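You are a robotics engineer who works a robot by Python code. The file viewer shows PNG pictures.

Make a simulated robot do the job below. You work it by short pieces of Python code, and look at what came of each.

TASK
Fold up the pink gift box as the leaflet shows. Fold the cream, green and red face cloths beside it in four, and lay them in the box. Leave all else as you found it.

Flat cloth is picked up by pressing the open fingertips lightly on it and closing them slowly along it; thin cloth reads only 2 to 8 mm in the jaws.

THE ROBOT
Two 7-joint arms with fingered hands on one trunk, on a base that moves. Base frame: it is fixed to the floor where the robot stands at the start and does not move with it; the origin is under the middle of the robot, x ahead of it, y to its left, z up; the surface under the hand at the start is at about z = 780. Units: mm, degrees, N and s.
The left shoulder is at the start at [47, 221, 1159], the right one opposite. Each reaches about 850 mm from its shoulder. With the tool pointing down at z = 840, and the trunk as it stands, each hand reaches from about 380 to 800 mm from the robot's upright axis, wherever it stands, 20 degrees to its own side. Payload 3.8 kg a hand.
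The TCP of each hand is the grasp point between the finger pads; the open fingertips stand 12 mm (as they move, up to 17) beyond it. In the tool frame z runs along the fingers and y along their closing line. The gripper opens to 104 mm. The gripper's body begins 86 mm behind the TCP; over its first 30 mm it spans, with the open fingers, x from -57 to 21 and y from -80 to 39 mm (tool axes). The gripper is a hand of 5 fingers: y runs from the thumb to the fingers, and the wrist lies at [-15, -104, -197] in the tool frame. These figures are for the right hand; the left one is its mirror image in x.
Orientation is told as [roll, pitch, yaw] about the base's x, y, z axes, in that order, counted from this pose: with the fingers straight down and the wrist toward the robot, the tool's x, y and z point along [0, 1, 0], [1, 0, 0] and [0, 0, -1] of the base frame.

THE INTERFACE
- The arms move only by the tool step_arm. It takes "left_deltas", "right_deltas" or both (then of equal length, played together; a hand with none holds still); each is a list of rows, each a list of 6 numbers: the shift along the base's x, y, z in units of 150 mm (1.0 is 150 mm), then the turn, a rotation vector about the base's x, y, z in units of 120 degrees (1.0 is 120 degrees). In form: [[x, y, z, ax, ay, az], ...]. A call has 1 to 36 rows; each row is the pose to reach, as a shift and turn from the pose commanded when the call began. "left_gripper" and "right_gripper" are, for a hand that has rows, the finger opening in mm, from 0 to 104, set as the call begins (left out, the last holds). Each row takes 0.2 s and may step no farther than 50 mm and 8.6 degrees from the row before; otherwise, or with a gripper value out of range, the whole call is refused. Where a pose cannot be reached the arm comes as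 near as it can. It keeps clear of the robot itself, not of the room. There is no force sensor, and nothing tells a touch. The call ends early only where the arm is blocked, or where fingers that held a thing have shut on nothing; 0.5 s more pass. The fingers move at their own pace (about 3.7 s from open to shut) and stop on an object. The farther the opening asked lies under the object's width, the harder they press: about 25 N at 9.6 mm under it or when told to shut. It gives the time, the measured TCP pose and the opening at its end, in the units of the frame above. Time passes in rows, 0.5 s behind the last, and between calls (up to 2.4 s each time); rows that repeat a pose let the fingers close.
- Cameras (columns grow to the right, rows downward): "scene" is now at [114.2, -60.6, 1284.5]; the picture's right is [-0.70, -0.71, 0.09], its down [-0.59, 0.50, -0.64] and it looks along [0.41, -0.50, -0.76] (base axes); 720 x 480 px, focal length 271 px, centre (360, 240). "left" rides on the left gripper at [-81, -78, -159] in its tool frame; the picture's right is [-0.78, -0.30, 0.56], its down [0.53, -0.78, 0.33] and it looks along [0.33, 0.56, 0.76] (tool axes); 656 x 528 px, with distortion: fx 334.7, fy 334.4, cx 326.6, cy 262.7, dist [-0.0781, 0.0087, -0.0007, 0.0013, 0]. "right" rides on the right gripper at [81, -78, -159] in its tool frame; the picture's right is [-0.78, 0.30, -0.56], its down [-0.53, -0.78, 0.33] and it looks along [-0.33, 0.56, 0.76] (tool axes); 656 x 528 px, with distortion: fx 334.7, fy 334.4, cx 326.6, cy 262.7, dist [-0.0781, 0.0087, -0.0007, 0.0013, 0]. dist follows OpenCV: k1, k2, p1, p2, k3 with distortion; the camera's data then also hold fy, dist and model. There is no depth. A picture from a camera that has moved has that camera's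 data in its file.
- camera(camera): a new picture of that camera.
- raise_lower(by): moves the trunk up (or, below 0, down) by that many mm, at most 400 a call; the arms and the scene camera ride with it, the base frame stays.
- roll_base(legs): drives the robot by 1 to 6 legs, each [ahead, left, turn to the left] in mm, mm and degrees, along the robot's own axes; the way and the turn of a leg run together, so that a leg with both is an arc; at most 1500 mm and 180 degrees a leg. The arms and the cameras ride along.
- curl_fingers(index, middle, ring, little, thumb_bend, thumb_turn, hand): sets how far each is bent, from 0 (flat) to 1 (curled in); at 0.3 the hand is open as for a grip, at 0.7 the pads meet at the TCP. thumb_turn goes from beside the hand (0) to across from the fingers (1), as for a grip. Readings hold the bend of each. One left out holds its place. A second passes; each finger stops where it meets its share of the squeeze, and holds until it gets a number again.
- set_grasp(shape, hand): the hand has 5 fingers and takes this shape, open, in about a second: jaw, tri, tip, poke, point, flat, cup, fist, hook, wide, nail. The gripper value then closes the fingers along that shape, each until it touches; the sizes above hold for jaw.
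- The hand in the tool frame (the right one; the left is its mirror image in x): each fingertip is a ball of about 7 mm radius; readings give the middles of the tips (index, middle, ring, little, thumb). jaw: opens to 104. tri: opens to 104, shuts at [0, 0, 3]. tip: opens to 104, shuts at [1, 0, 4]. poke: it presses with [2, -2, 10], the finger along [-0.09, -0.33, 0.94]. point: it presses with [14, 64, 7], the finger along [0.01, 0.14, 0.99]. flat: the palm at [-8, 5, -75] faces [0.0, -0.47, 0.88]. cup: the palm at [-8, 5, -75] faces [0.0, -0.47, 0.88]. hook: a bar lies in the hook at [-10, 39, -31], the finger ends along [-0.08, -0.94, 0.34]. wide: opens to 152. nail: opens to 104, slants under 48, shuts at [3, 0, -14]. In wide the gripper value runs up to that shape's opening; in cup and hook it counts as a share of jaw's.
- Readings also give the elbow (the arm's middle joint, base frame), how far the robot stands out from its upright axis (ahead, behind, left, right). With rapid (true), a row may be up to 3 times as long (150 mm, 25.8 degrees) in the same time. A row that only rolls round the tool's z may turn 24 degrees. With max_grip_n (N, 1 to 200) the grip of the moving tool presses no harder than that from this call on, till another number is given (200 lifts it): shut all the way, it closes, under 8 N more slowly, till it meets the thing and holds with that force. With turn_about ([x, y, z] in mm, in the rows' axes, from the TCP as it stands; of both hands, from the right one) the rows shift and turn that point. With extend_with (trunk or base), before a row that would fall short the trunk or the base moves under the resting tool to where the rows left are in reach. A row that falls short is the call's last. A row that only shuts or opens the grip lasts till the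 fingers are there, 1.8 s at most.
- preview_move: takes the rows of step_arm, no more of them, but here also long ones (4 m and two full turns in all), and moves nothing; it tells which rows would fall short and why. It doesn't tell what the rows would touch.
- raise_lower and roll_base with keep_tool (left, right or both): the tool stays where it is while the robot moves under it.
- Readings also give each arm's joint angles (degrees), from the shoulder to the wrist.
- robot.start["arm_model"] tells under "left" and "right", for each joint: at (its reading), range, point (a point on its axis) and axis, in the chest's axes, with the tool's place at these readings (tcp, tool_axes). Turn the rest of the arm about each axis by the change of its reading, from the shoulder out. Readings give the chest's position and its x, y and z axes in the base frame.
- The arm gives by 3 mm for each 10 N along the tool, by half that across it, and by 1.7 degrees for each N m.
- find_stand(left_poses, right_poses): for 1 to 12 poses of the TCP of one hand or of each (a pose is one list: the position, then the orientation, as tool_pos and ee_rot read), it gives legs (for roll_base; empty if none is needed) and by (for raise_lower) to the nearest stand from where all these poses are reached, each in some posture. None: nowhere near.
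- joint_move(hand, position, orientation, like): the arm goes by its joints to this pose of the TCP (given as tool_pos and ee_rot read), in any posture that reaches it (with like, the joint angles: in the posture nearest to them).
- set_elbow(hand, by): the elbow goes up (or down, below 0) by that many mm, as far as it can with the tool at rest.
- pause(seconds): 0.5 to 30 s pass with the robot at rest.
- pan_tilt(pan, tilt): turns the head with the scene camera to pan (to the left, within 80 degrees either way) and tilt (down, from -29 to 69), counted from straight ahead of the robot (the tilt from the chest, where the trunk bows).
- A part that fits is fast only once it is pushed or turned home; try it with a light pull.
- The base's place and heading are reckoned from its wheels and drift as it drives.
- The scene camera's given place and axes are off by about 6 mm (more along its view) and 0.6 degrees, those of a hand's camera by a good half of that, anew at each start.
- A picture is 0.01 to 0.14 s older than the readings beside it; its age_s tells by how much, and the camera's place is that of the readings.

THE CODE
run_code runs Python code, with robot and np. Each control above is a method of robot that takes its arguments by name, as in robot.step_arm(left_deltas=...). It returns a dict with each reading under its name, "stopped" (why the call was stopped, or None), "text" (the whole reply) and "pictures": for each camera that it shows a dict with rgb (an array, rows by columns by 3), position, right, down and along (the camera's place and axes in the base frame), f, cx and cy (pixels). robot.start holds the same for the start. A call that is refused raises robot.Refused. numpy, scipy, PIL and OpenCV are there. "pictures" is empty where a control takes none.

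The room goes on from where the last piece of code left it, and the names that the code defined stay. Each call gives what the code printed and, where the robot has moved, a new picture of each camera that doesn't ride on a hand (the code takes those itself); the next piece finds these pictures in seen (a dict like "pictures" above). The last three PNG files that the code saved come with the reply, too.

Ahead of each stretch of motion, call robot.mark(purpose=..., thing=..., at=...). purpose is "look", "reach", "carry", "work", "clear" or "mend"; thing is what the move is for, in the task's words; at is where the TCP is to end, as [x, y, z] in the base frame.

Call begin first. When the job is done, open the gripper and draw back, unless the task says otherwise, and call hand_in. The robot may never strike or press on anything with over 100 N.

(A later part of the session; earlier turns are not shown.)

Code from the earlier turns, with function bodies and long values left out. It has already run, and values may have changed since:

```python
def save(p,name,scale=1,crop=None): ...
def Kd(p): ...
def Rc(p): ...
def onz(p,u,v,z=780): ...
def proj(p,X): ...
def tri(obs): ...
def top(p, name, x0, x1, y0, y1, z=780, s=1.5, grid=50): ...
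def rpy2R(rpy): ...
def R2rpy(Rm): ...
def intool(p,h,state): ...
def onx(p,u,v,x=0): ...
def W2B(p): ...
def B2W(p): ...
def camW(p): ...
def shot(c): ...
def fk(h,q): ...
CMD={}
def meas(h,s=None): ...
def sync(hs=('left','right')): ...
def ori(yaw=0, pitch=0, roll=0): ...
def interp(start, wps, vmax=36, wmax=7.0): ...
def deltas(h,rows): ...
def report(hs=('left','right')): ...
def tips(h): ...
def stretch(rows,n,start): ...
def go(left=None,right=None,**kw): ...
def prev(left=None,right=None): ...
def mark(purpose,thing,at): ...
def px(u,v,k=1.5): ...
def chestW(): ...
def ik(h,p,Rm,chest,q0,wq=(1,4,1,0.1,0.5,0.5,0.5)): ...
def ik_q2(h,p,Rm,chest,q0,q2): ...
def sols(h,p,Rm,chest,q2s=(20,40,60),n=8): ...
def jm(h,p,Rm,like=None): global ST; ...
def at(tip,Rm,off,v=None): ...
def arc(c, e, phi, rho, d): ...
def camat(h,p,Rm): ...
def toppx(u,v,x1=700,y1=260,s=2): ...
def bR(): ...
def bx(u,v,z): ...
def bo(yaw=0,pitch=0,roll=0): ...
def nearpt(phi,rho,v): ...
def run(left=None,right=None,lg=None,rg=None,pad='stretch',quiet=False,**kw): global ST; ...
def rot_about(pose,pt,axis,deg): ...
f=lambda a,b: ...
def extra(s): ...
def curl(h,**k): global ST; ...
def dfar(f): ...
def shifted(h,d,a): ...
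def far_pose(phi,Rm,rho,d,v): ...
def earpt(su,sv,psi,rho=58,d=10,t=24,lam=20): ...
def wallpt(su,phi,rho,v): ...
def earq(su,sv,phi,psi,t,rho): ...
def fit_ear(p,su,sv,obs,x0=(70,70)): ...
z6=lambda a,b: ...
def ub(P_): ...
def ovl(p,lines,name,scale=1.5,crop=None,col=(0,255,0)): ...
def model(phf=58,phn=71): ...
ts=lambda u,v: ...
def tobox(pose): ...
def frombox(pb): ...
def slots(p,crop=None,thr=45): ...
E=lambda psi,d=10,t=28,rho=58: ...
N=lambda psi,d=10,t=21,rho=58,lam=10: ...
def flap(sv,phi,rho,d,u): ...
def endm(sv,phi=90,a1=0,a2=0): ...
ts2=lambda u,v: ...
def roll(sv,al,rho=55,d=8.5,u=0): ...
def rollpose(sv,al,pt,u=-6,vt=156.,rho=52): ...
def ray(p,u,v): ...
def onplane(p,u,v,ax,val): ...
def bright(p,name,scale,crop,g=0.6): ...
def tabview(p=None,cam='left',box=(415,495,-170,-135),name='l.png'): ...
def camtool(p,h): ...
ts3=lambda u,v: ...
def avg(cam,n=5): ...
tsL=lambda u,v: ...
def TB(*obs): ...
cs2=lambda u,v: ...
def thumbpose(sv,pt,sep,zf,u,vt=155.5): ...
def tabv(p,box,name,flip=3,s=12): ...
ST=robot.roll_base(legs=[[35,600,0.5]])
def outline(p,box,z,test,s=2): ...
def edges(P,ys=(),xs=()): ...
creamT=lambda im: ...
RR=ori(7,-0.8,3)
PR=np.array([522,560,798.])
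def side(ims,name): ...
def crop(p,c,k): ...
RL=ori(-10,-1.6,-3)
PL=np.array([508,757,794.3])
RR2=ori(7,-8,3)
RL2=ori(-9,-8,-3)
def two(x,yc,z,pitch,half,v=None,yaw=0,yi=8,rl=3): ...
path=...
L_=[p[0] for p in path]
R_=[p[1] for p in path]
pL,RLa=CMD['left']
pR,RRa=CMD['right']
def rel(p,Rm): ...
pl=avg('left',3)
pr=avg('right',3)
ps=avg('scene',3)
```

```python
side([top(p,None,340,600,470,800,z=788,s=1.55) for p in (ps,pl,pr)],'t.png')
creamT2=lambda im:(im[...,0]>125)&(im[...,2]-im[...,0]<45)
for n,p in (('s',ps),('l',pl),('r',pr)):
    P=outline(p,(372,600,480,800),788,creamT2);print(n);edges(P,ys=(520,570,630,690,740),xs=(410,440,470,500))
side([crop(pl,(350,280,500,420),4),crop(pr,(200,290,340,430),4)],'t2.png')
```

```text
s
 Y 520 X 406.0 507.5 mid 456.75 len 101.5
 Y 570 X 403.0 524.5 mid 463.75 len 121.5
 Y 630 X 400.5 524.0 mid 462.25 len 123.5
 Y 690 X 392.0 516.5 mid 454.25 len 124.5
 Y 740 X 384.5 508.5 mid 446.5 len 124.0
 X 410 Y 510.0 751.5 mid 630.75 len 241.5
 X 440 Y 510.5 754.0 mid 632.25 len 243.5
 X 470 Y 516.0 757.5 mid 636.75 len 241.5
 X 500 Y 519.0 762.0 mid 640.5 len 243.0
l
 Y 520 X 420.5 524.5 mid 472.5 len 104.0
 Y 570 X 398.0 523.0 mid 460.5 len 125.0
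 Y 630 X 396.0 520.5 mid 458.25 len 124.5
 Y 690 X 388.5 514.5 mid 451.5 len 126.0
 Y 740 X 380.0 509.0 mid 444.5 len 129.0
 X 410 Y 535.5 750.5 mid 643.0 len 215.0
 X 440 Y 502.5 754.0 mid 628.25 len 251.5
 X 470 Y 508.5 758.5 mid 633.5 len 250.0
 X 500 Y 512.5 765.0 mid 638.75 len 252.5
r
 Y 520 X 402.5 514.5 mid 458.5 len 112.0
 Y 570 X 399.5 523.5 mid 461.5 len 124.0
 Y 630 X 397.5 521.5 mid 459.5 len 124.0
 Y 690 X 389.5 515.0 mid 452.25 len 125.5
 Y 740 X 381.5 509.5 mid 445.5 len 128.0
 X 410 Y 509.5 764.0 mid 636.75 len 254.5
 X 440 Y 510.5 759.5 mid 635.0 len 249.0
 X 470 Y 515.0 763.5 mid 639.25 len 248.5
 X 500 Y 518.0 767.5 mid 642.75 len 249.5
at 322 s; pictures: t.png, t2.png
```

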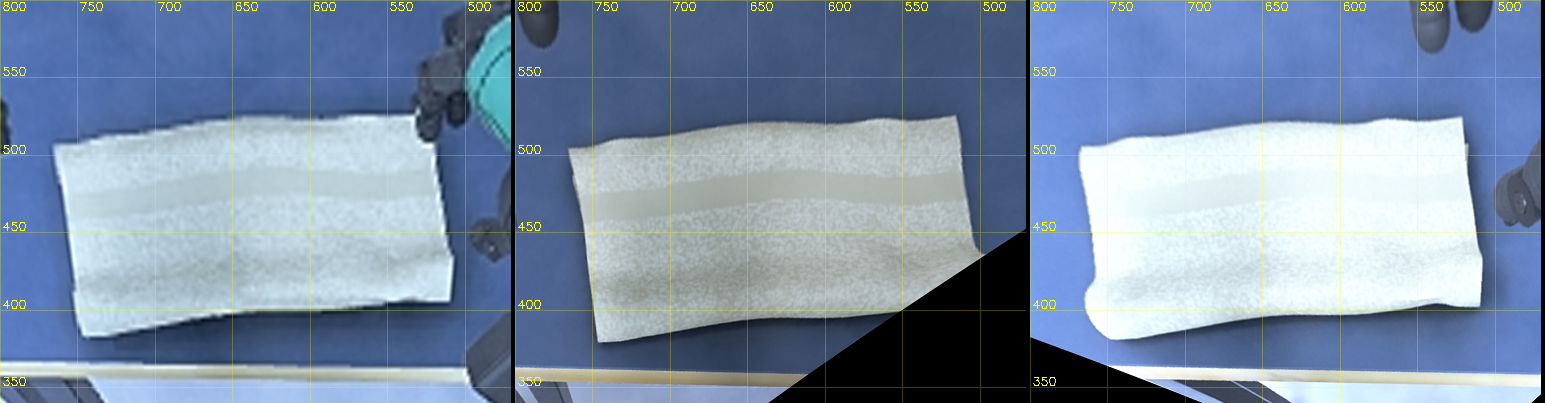

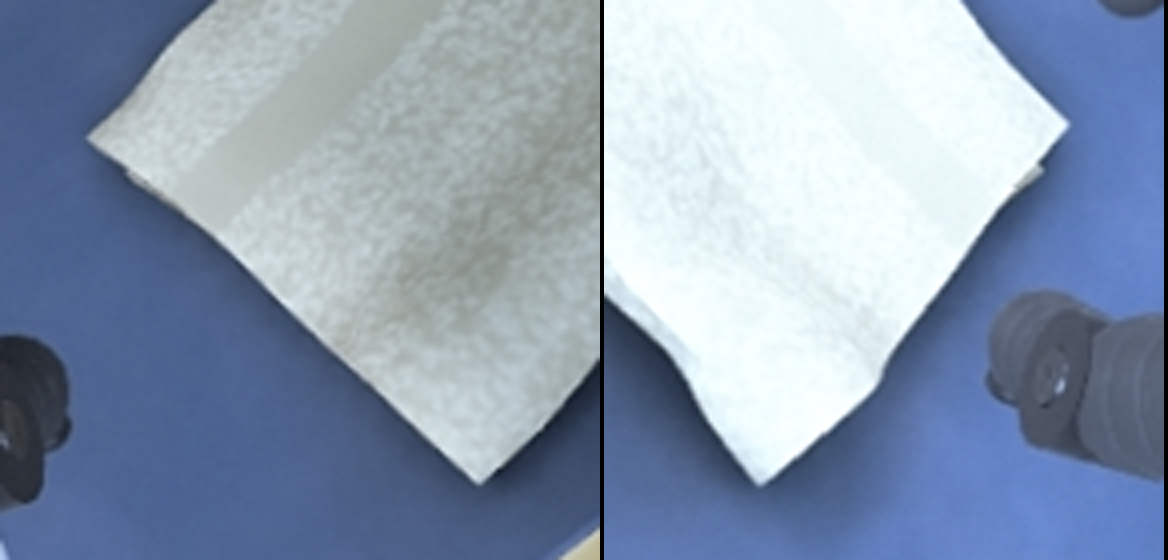

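```python
RR=ori(94.5,-1.2,0);PR=np.array([448,632.5,803.])
mark('reach','cream face cloth',PR)
go(right=[(PR+[0,-8,45],RR),(PR+[0,0,12],RR,18),(PR,RR,6)],rg=70)
print(tips('right'))
pl=avg('left',3);pr=avg('right',3);ps=avg('scene',3)
side([top(p,None,340,600,470,800,z=788,s=1.55) for p in (ps,pl,pr)],'t.png');save(pl,'l.png',1.3);save(pr,'r.png',1.3)
```

```text
right W [448.2 633.3 802.9] rpy [ 0.  -1.3 94.3] err [ 0.2  0.8 -0.1] rot [ 0.1  0.  -0.2] w 71.1 q [54.8, 29.3, -76.5, 87.9, 84.5, -53.3, -48.3] elb [ 275.8  269.3 1059.9]
t 325.5 stopped None
[[438.5 675.4 800.9]
 [455.8 676.1 800. ]
 [471.5 678.4 803.8]
 [486.8 676.1 816.2]
 [451.6 591.  798.5]]
at 325 s; pictures: scene, t.png, l.png, r.png
```

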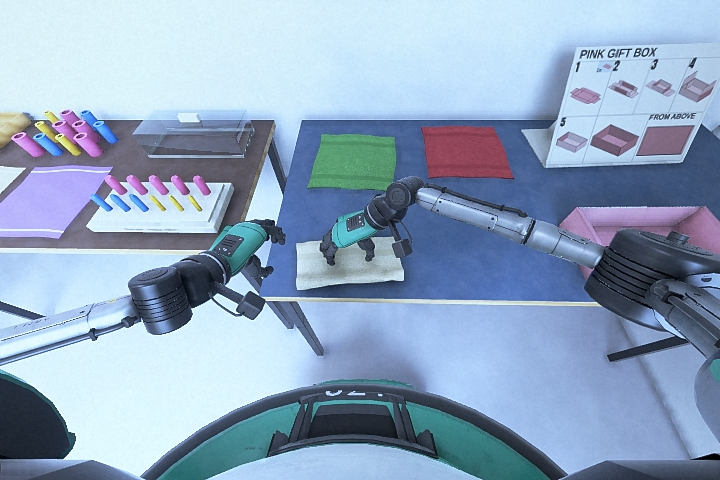

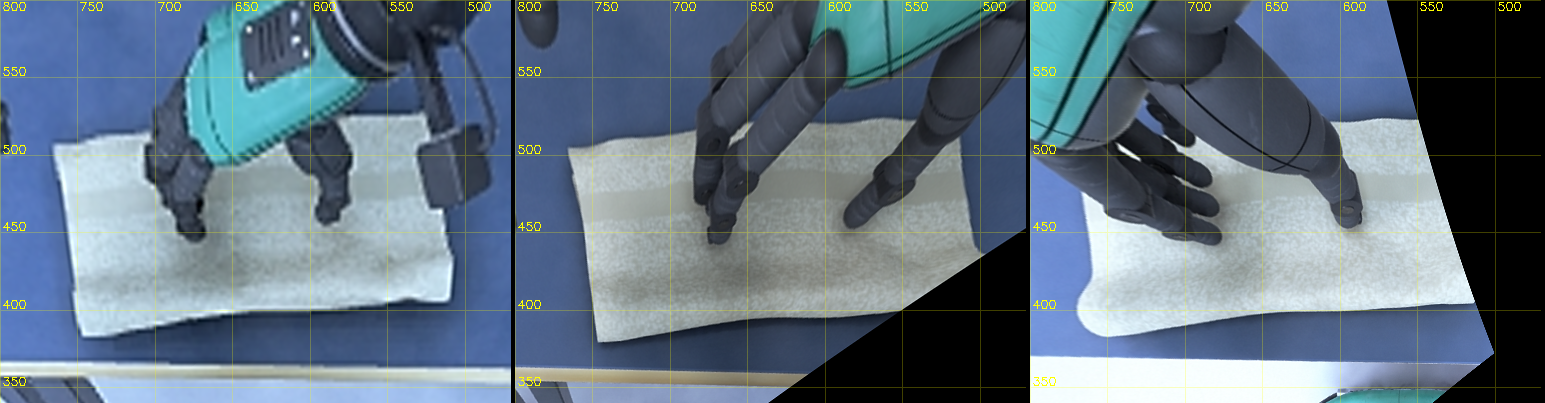

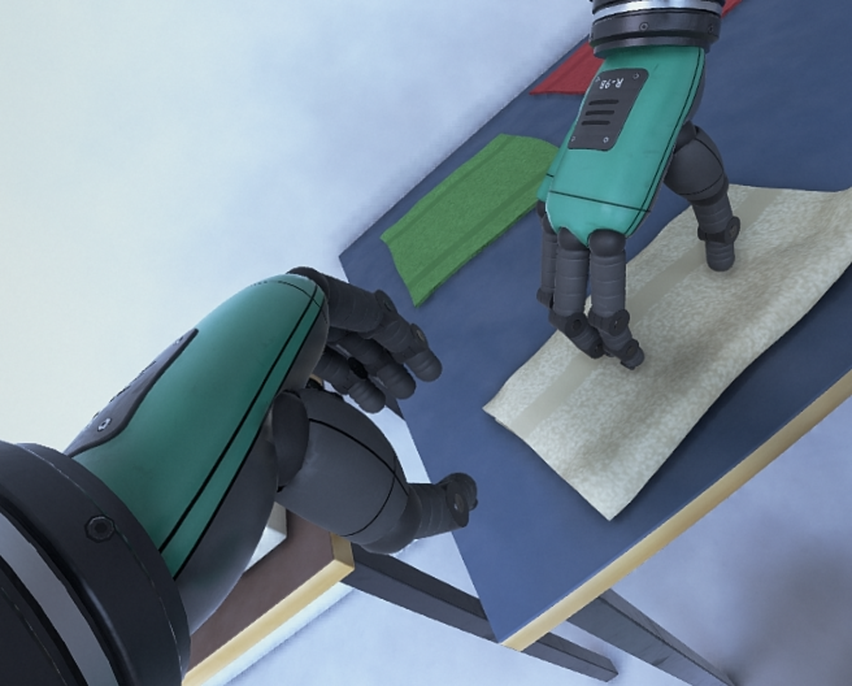

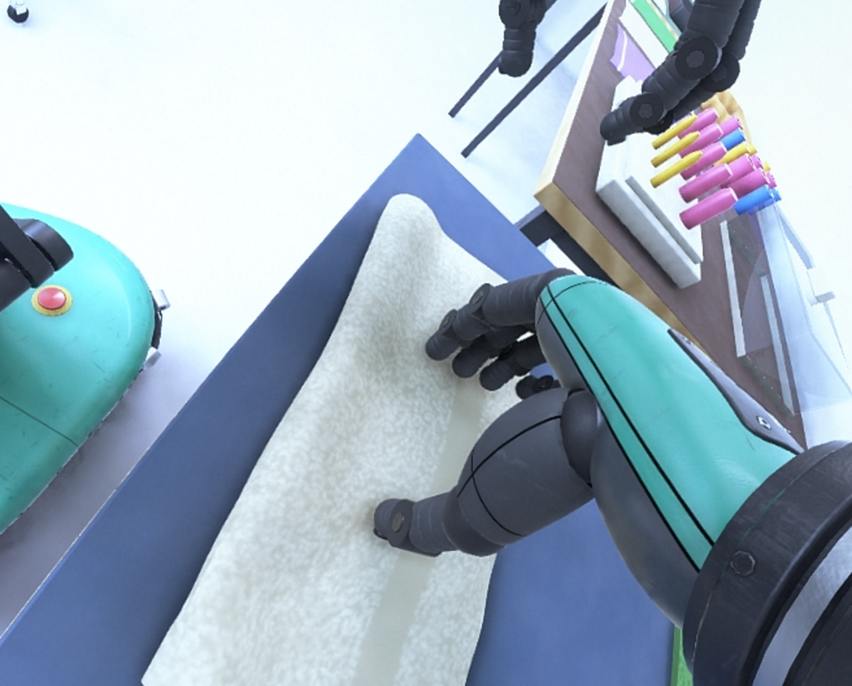

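```python
RR=ori(94.5,-0.6,0);PR=np.array([448,632,796.5])
mark('work','cream face cloth',PR)
run(right=[(PR,RR)]*12,rg=0,max_grip_n=15)
print(np.array(ST['right_fingertips']))
pl=avg('left',3);pr=avg('right',3);ps=avg('scene',3)
side([top(p,None,340,600,470,800,z=788,s=1.55) for p in (ps,pl,pr)],'t.png');save(pl,'l.png',2.6,(330,110,656,430));save(pr,'r.png',2.2,(90,130,450,528))
```

```text
right W [448.8 633.5 799. ] rpy [ 0.  -0.8 94.3] err [0.8 1.5 2.5] rot [ 0.2  0.  -0.2] w 3.5 q [54.6, 28.9, -76.7, 87.2, 84.1, -53.2, -48.4] elb [ 276.3  271.5 1059.1]
t 328.3 stopped None
[[  7.1   4.9   5.2]
 [-11.8   5.5   4.3]
 [-26.4   1.    0.4]
 [-42.5  42.9 -12. ]
 [ -0.3 -20.    4.1]]
at 329 s; pictures: scene, t.png, l.png, r.png
```

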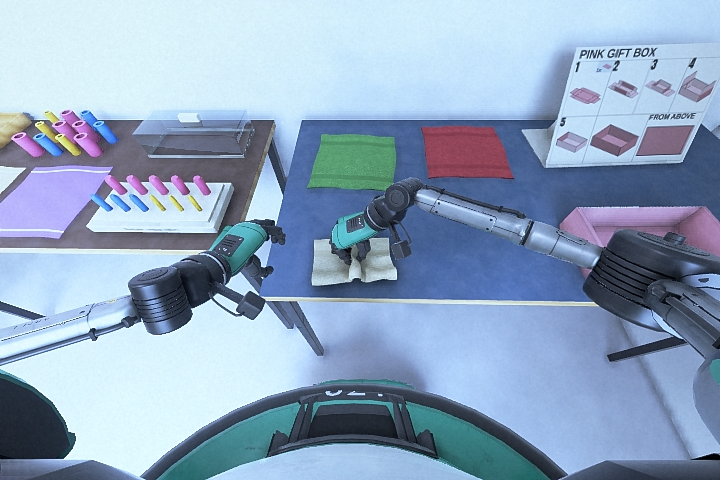

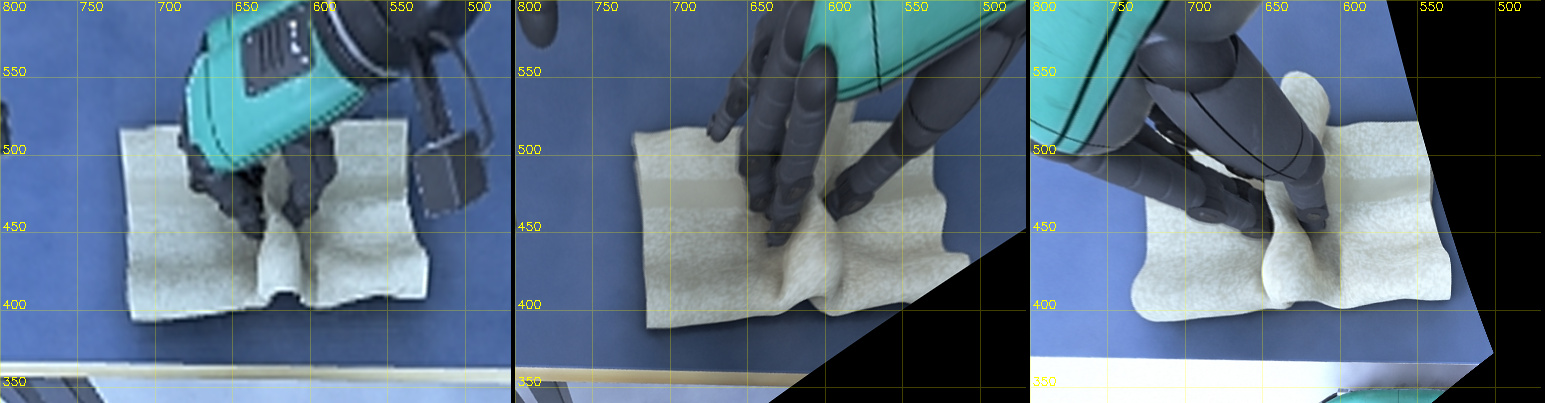

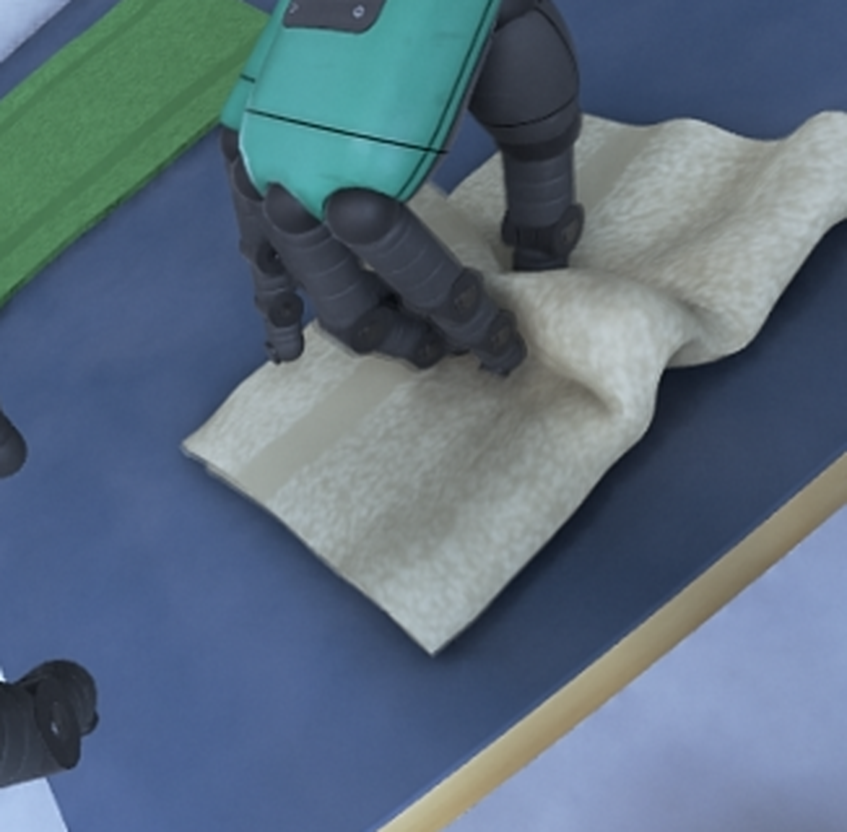

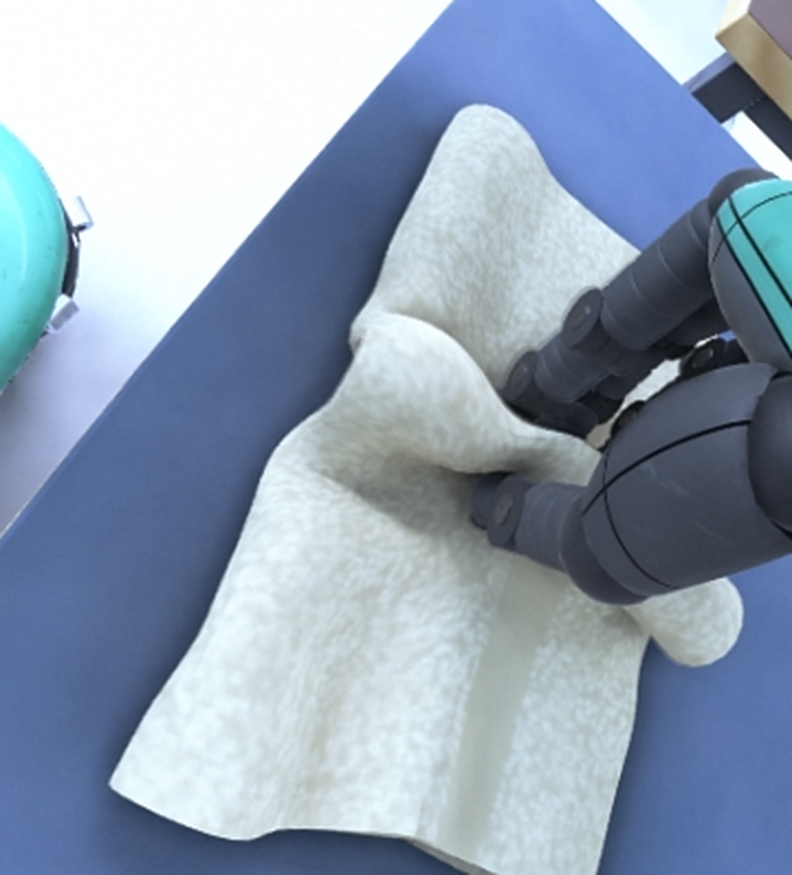

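```python
mark('work','cream face cloth',[465,600,985])
go(right=[(PR+[0,0,15],RR,7.5),(PR+[4,-2,110],ori(92,-3),19),([465,600,985],ori(90,-6),26)])
print(np.array(ST['right_fingertips']))
pl=avg('left',3);pr=avg('right',3);ps=avg('scene',3)
save(ps,'s.png',3,(220,110,500,310));save(pl,'l.png',1.3);save(pr,'r.png',1.3)
for by in (150,260,330):
    d=np.array([0,603-by,0.])
    print(by);prev(right=[(np.array([470,50,985])+d,ori(90,-6)),(np.array([470,50,895])+d,ori(90,-12)),(np.array([470,-50,812])+d,ori(90,-32)),(np.array([470,-80,830])+d,ori(90,-32))])
```

```text
right W [464.7 600.3 985.1] rpy [-0.2 -5.7 90.2] err [-0.3  0.3  0.1] rot [-0.3 -0.2  0.2] w 0.9 q [66.6, 40.5, -66.0, 103.8, 95.1, -63.9, -36.3] elb [ 281.9  217.7 1125. ]
t 331.8 stopped None
[[  3.    2.9   4.6]
 [-11.5   4.    5.3]
 [-28.7   1.2   0.6]
 [-43.8  40.7 -11.5]
 [ -1.9 -18.4   2.2]]
150
every row is in reach
right fingertips at the last pose, as now bent (base frame): [[560.0, 217.0, 828.0], [575.0, 214.0, 828.0], [589.0, 205.0, 830.0], [611.0, 226.0, 862.0], [560.0, 198.0, 818.0]]
260
every row is in reach
right fingertips at the last pose, as now bent (base frame): [[527.0, 113.0, 828.0], [541.0, 109.0, 828.0], [555.0, 100.0, 830.0], [578.0, 121.0, 862.0], [526.0, 94.0, 818.0]]
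330
right hand would fall short: row 8, 9 (row 8: the arm is stretched; short by 5.0 mm and 1.0 degrees; the last pose is in reach with the trunk moved by -100.0 mm; with extend_with the robot looks for a place from which the rows are in reach)
right fingertips at the last pose, as now bent (base frame): [[505.0, 46.0, 828.0], [520.0, 43.0, 828.0], [534.0, 34.0, 830.0], [556.0, 55.0, 862.0], [504.0, 27.0, 818.0]]
at 333 s; pictures: scene, s.png, l.png, r.png
```

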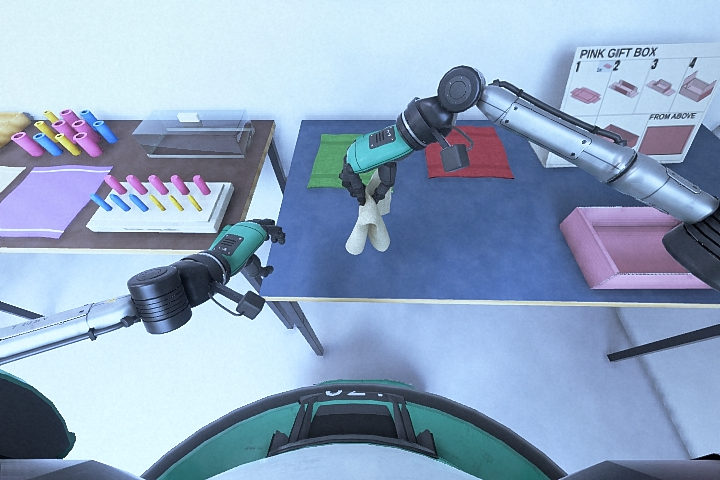

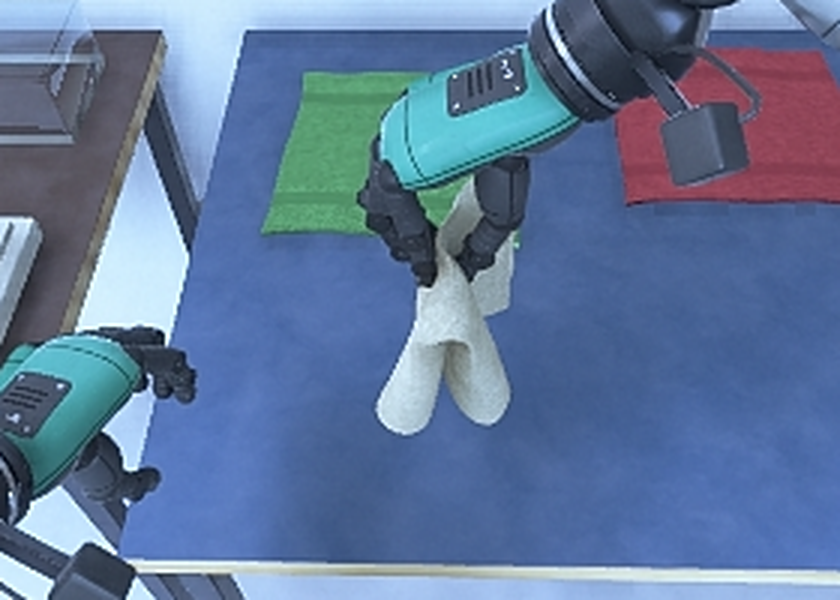

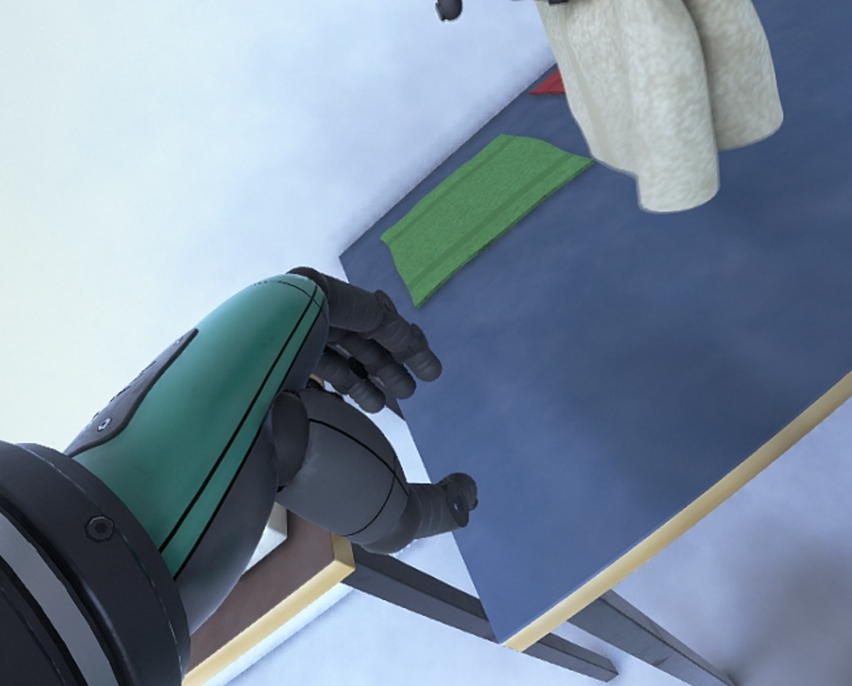

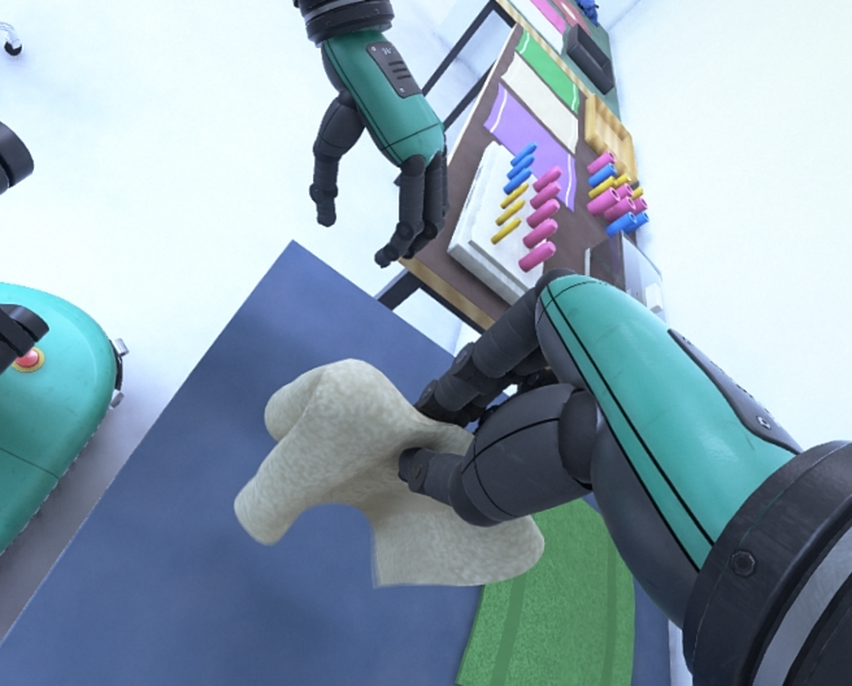

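```python
def baseW():
    b=ST['robot x, y, heading'];return B2W([b[0],b[1],0])[:2],b[2]+17.8
def rollto(x,y,hd=0):
    global ST
    (bx_,by_),h=baseW()
    c,s_=np.cos(np.radians(h)),np.sin(np.radians(h));dx,dy=x-bx_,y-by_
    ST=robot.roll_base(legs=[[float(c*dx+s_*dy),float(-s_*dx+c*dy),float(hd-h)]])
    print(extra(ST),ST['stopped'],baseW());sync();report()
mark('carry','cream face cloth',[465,210,985])
rollto(31,215)
pl=avg('left',3);pr=avg('right',3);ps=avg('scene',3)
save(ps,'s.png',1.5);save(pl,'l.png',1.3)
side([top(p,None,330,640,-260,160,z=857,s=1.7) for p in (ps,pl)],'t.png')
```

```text
None (array([ 27.8, 215.8]), -0.3000000000000007)
left W [409.9 379.6 895.7] rpy [ -2.6 -20.  -15.7] err [0. 0. 0.] rot [0. 0. 0.] w 45.6 q [11.3, 78.0, -48.9, 140.6, -8.0, -43.8, 79.2] elb [  91.9  717.4 1145.2]
right W [463.4 202.9 985.2] rpy [-0.1 -6.2 89.8] err [0. 0. 0.] rot [0. 0. 0.] w 0.9 q [66.4, 40.5, -65.8, 103.7, 95.3, -63.8, -36.5] elb [ 277.1 -175.9 1124. ]
t 335.3 stopped None
at 337 s; pictures: scene, s.png, l.png, t.png
```

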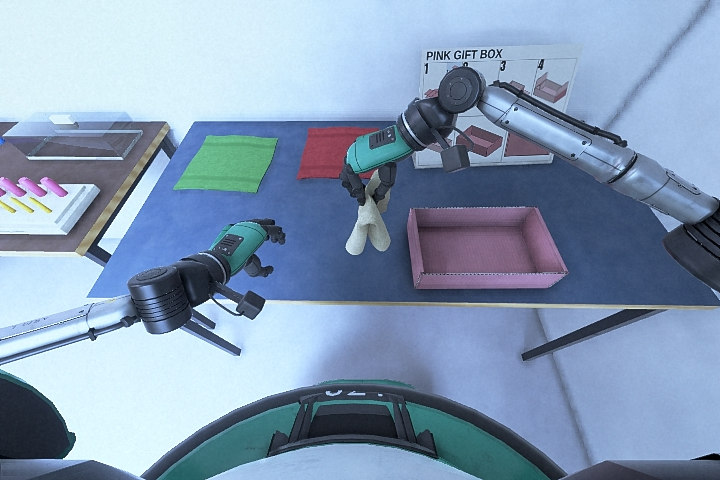

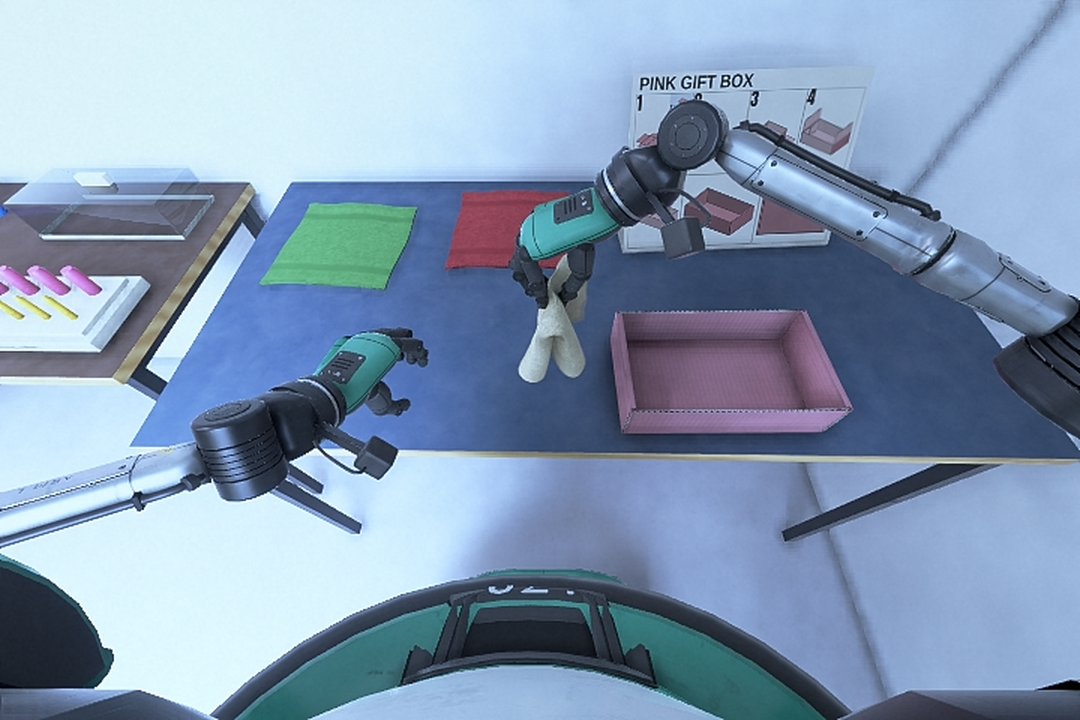

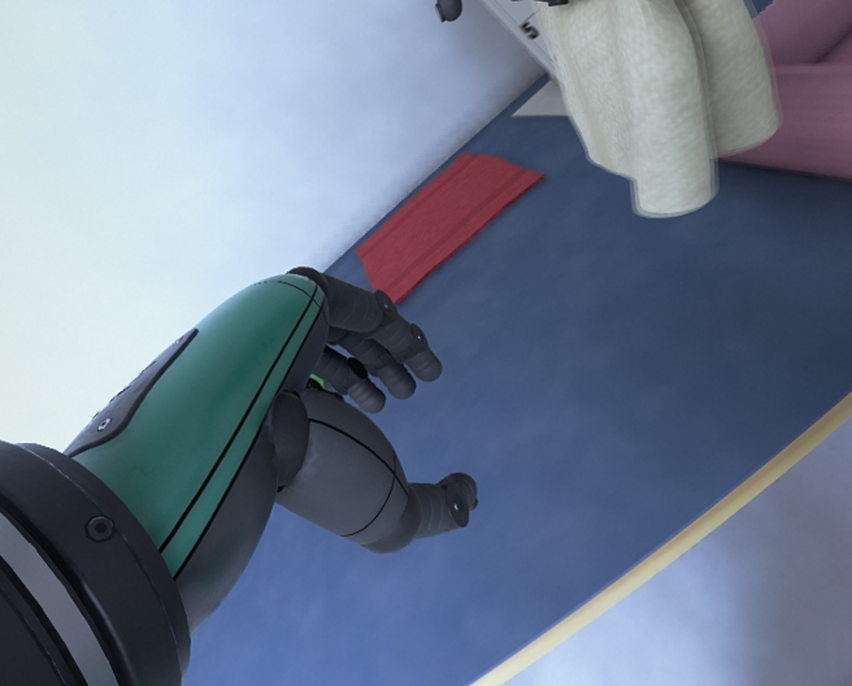

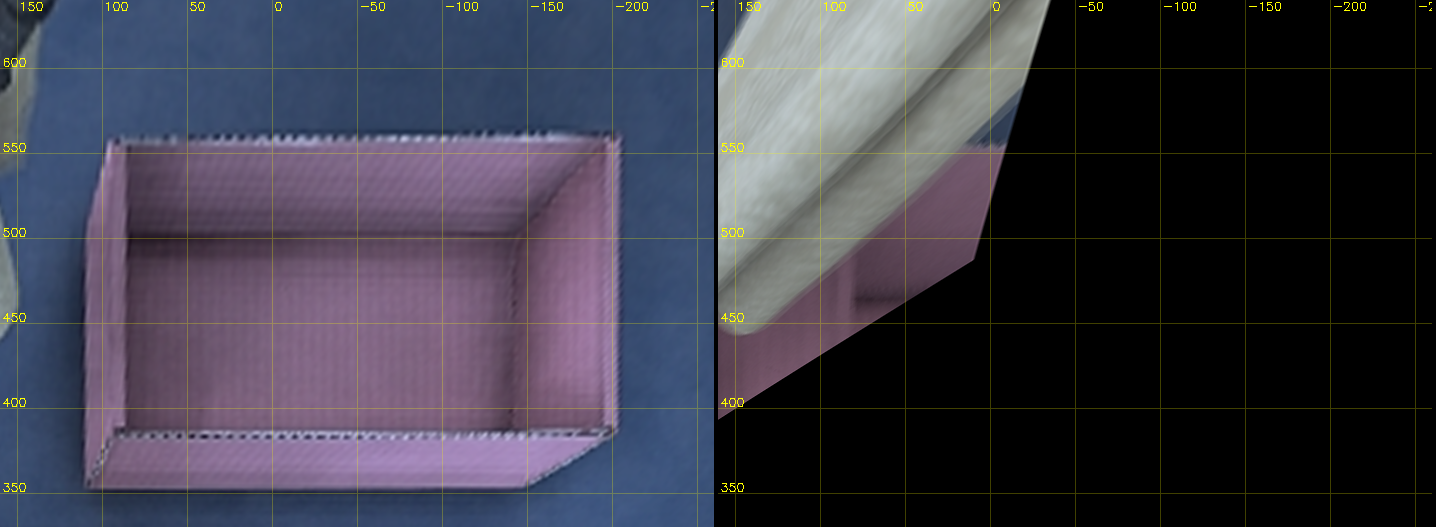

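```python
def tri2(obs):
    A=np.zeros((3,3));b=np.zeros(3)
    for p,uv in obs:
        r=ray(p,*uv);r=r/np.linalg.norm(r);M=np.eye(3)-np.outer(r,r);A+=M;b+=M@np.array(p['position'])
    x=np.linalg.solve(A,b)
    return x,[round(float(np.linalg.norm(proj(p,x[None])[0]-np.array(uv))),1) for p,uv in obs]
T=meas('right')[0]
for n,obs in dict(tubeL=[(pl,px(675,200,1.3)),(ps,px(533,370,1.5))],tubeR=[(pl,px(750,130,1.3)),(ps,px(573,366,1.5)),(pr,px(257,522,1.3))],corner=[(pr,px(378,585,1.3)),(ps,px(582,320,1.5))],ridge=[(pr,px(535,545,1.3)),(ps,px(568,258,1.5))]).items():
    x,e=tri2(obs);print(n,x-T,e)
save(pr,'r.png',1.3)
```

```text
tubeL [ -28.9   20.3 -107. ] [2.2, 0.7]
tubeR [ -21.2  -37.4 -110.8] [5.6, 1.9, 2.5]
corner [ 54.6 -48.6 -97.5] [3.1, 1.1]
ridge [ 74.9 -24.8   0.9] [2.5, 0.8]
at 337 s; pictures: r.png
```

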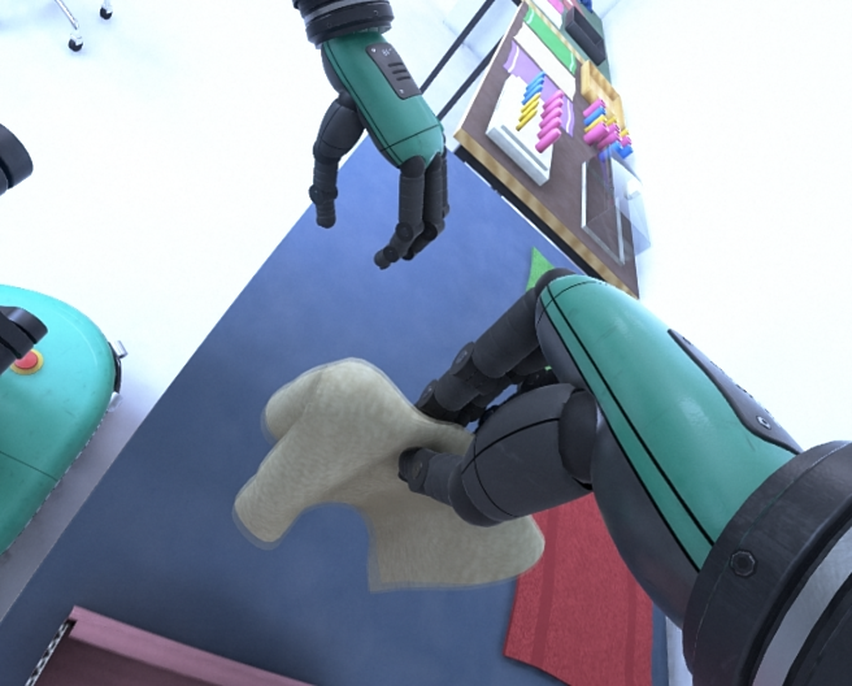

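```python
mark('carry','cream face cloth',[455,-38,812])
go(right=[([456,152,940],ori(94,-20),30),([455,100,926],ori(96,-28),18),([455,52,910],ori(96,-30),17),([455,22,886],ori(96,-30),14)])
pl=avg('left',2);pr=avg('right',2);ps=avg('scene',3)
save(ps,'s.png',3,(340,130,620,330));save(pl,'l.png',1.3);save(pr,'r.png',1.3)
```

```text
right W [454.9  24.8 886.5] rpy [ -0.  -29.8  96.1] err [-0.1  2.8  0.5] rot [-0.2 -0.   0.1] w 1.0 q [38.3, 55.5, -48.4, 82.0, 131.9, -74.8, -96.1] elb [ 177.8 -233.5 1084. ]
t 339.6 stopped None
at 341 s; pictures: scene, s.png, l.png, r.png
```

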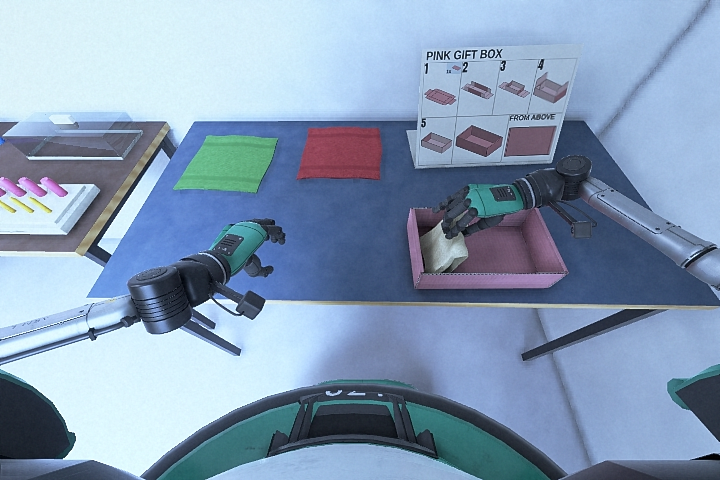

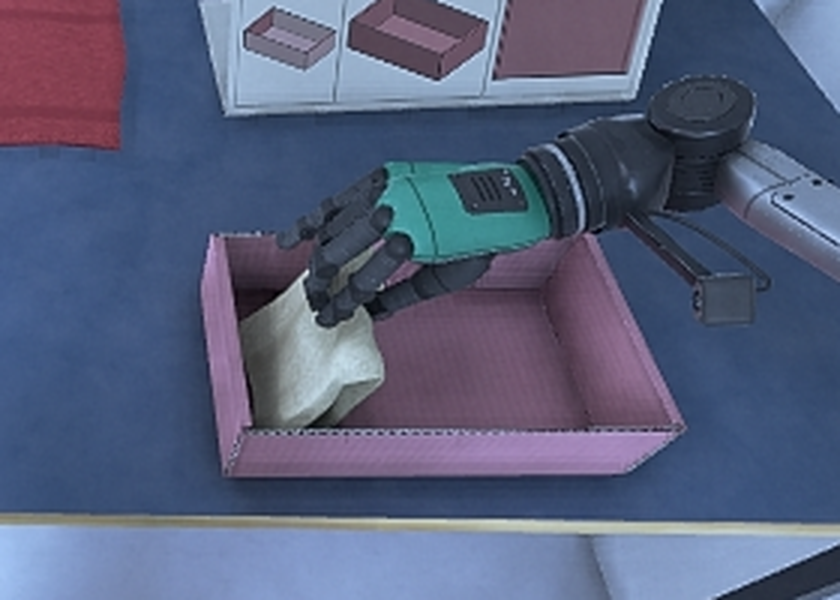

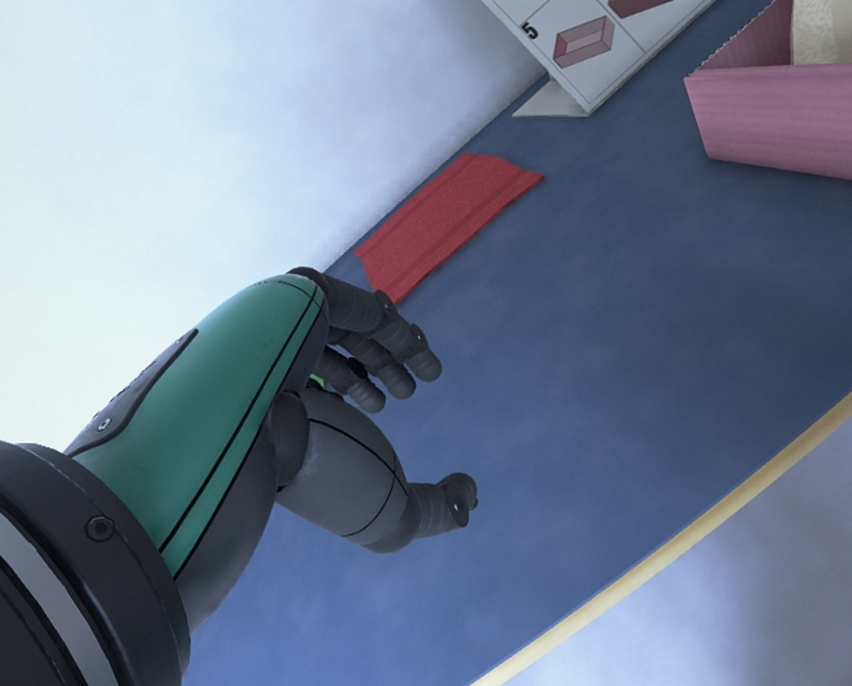

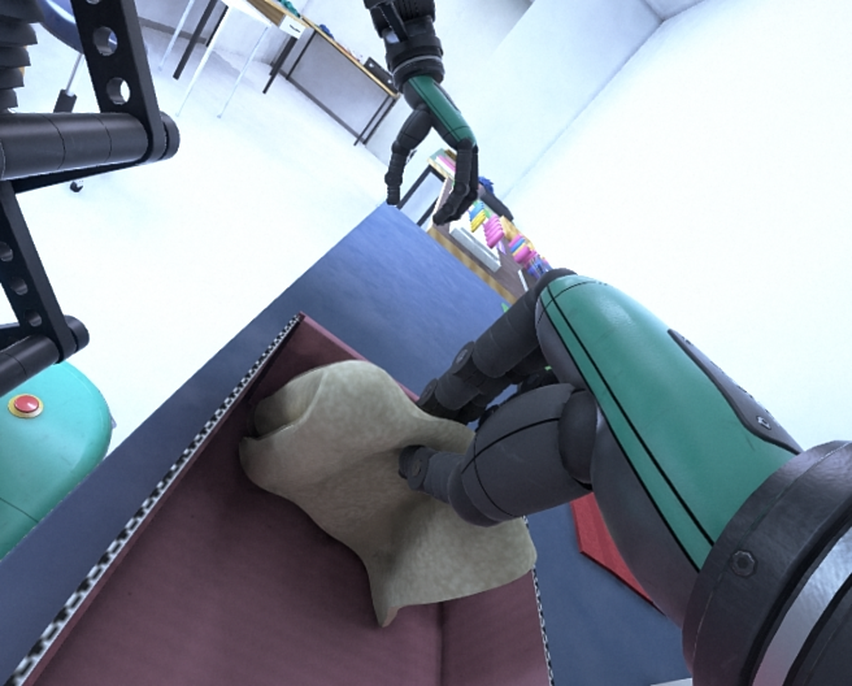

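```python
for uv in [(385,626),(370,570),(362,552),(320,520),(285,495),(245,478),(240,440),(255,405)]:
    print(uv,[onz(pr,*px(*uv,1.3),z) for z in (785,800)])
bright(pr,'r.png',3,(150,230,450,528));bright(ps,'s.png',7,(400,195,500,295))
```

```text
(385, 626) [array([515.5,  -1.2, 785. ]), array([506.1, -10.8, 800. ])]
(370, 570) [array([500.4,  24.7, 785. ]), array([492.2,  13.1, 800. ])]
(362, 552) [array([493. ,  32.7, 785. ]), array([485.3,  20.5, 800. ])]
(320, 520) [array([462.5,  37.4, 785. ]), array([457.1,  24.9, 800. ])]
(285, 495) [array([438.1,  40. , 785. ]), array([434.5,  27.3, 800. ])]
(245, 478) [array([414.1,  35.9, 785. ]), array([412.3,  23.5, 800. ])]
(240, 440) [array([400.7,  56.7, 785. ]), array([400. ,  42.7, 800. ])]
(255, 405) [array([396.4,  87.5, 785. ]), array([396. ,  71.2, 800. ])]
at 341 s; pictures: r.png, s.png
```

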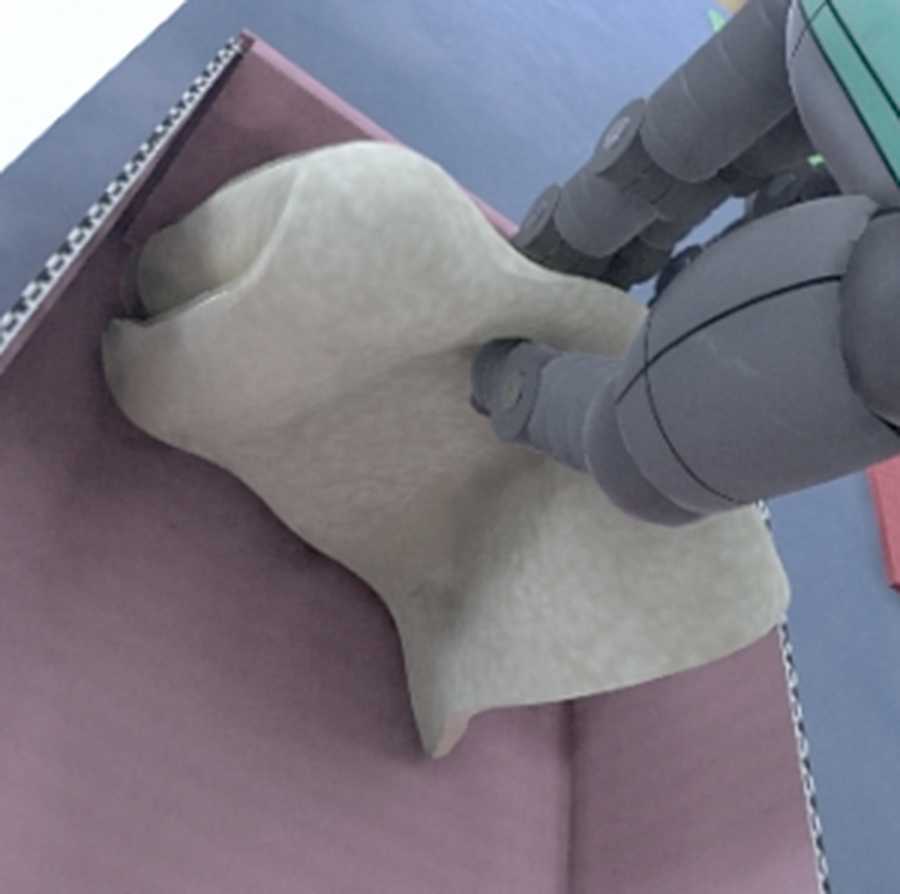

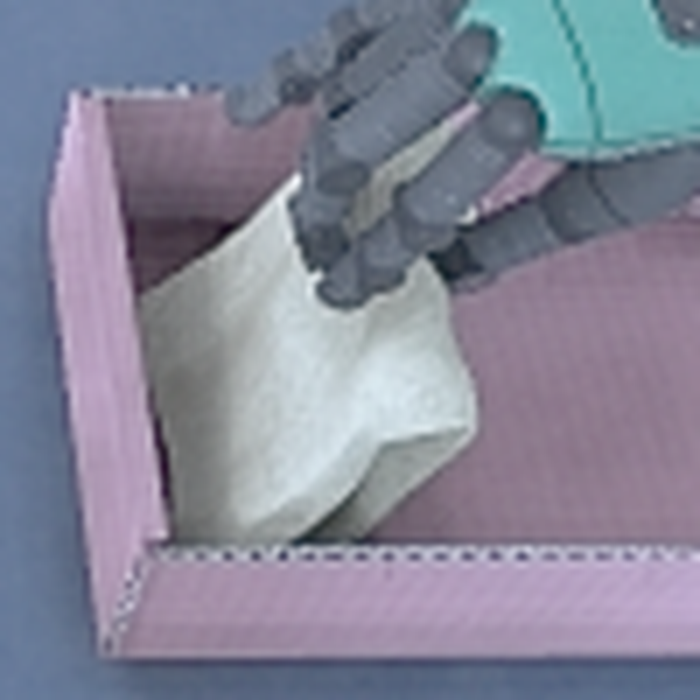

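```python
mark('carry','cream face cloth',[460,-137,818])
go(right=[([456,-12,873],ori(96,-30),14),([457,-42,852],ori(96,-27),14),([458,-72,830],ori(95,-19),14),([459,-105,821],ori(94,-5),14),([460,-137,818],ori(93,9),14)])
pr=avg('right',2);ps=avg('scene',3)
bright(ps,'s.png',4.5,(400,160,600,310),0.8);bright(pr,'r.png',1.5,None,0.8)
```

```text
right W [ 459.4 -133.8  818.6] rpy [ 0.   9.2 92.9] err [-0.6  3.2  0.6] rot [-0.2 -0.  -0.1] w 0.1 q [45.7, 64.9, -58.6, 83.5, 101.5, -70.8, -86.3] elb [ 167.4 -259.2 1124.9]
t 344.3 stopped None
at 344 s; pictures: scene, s.png, r.png
```

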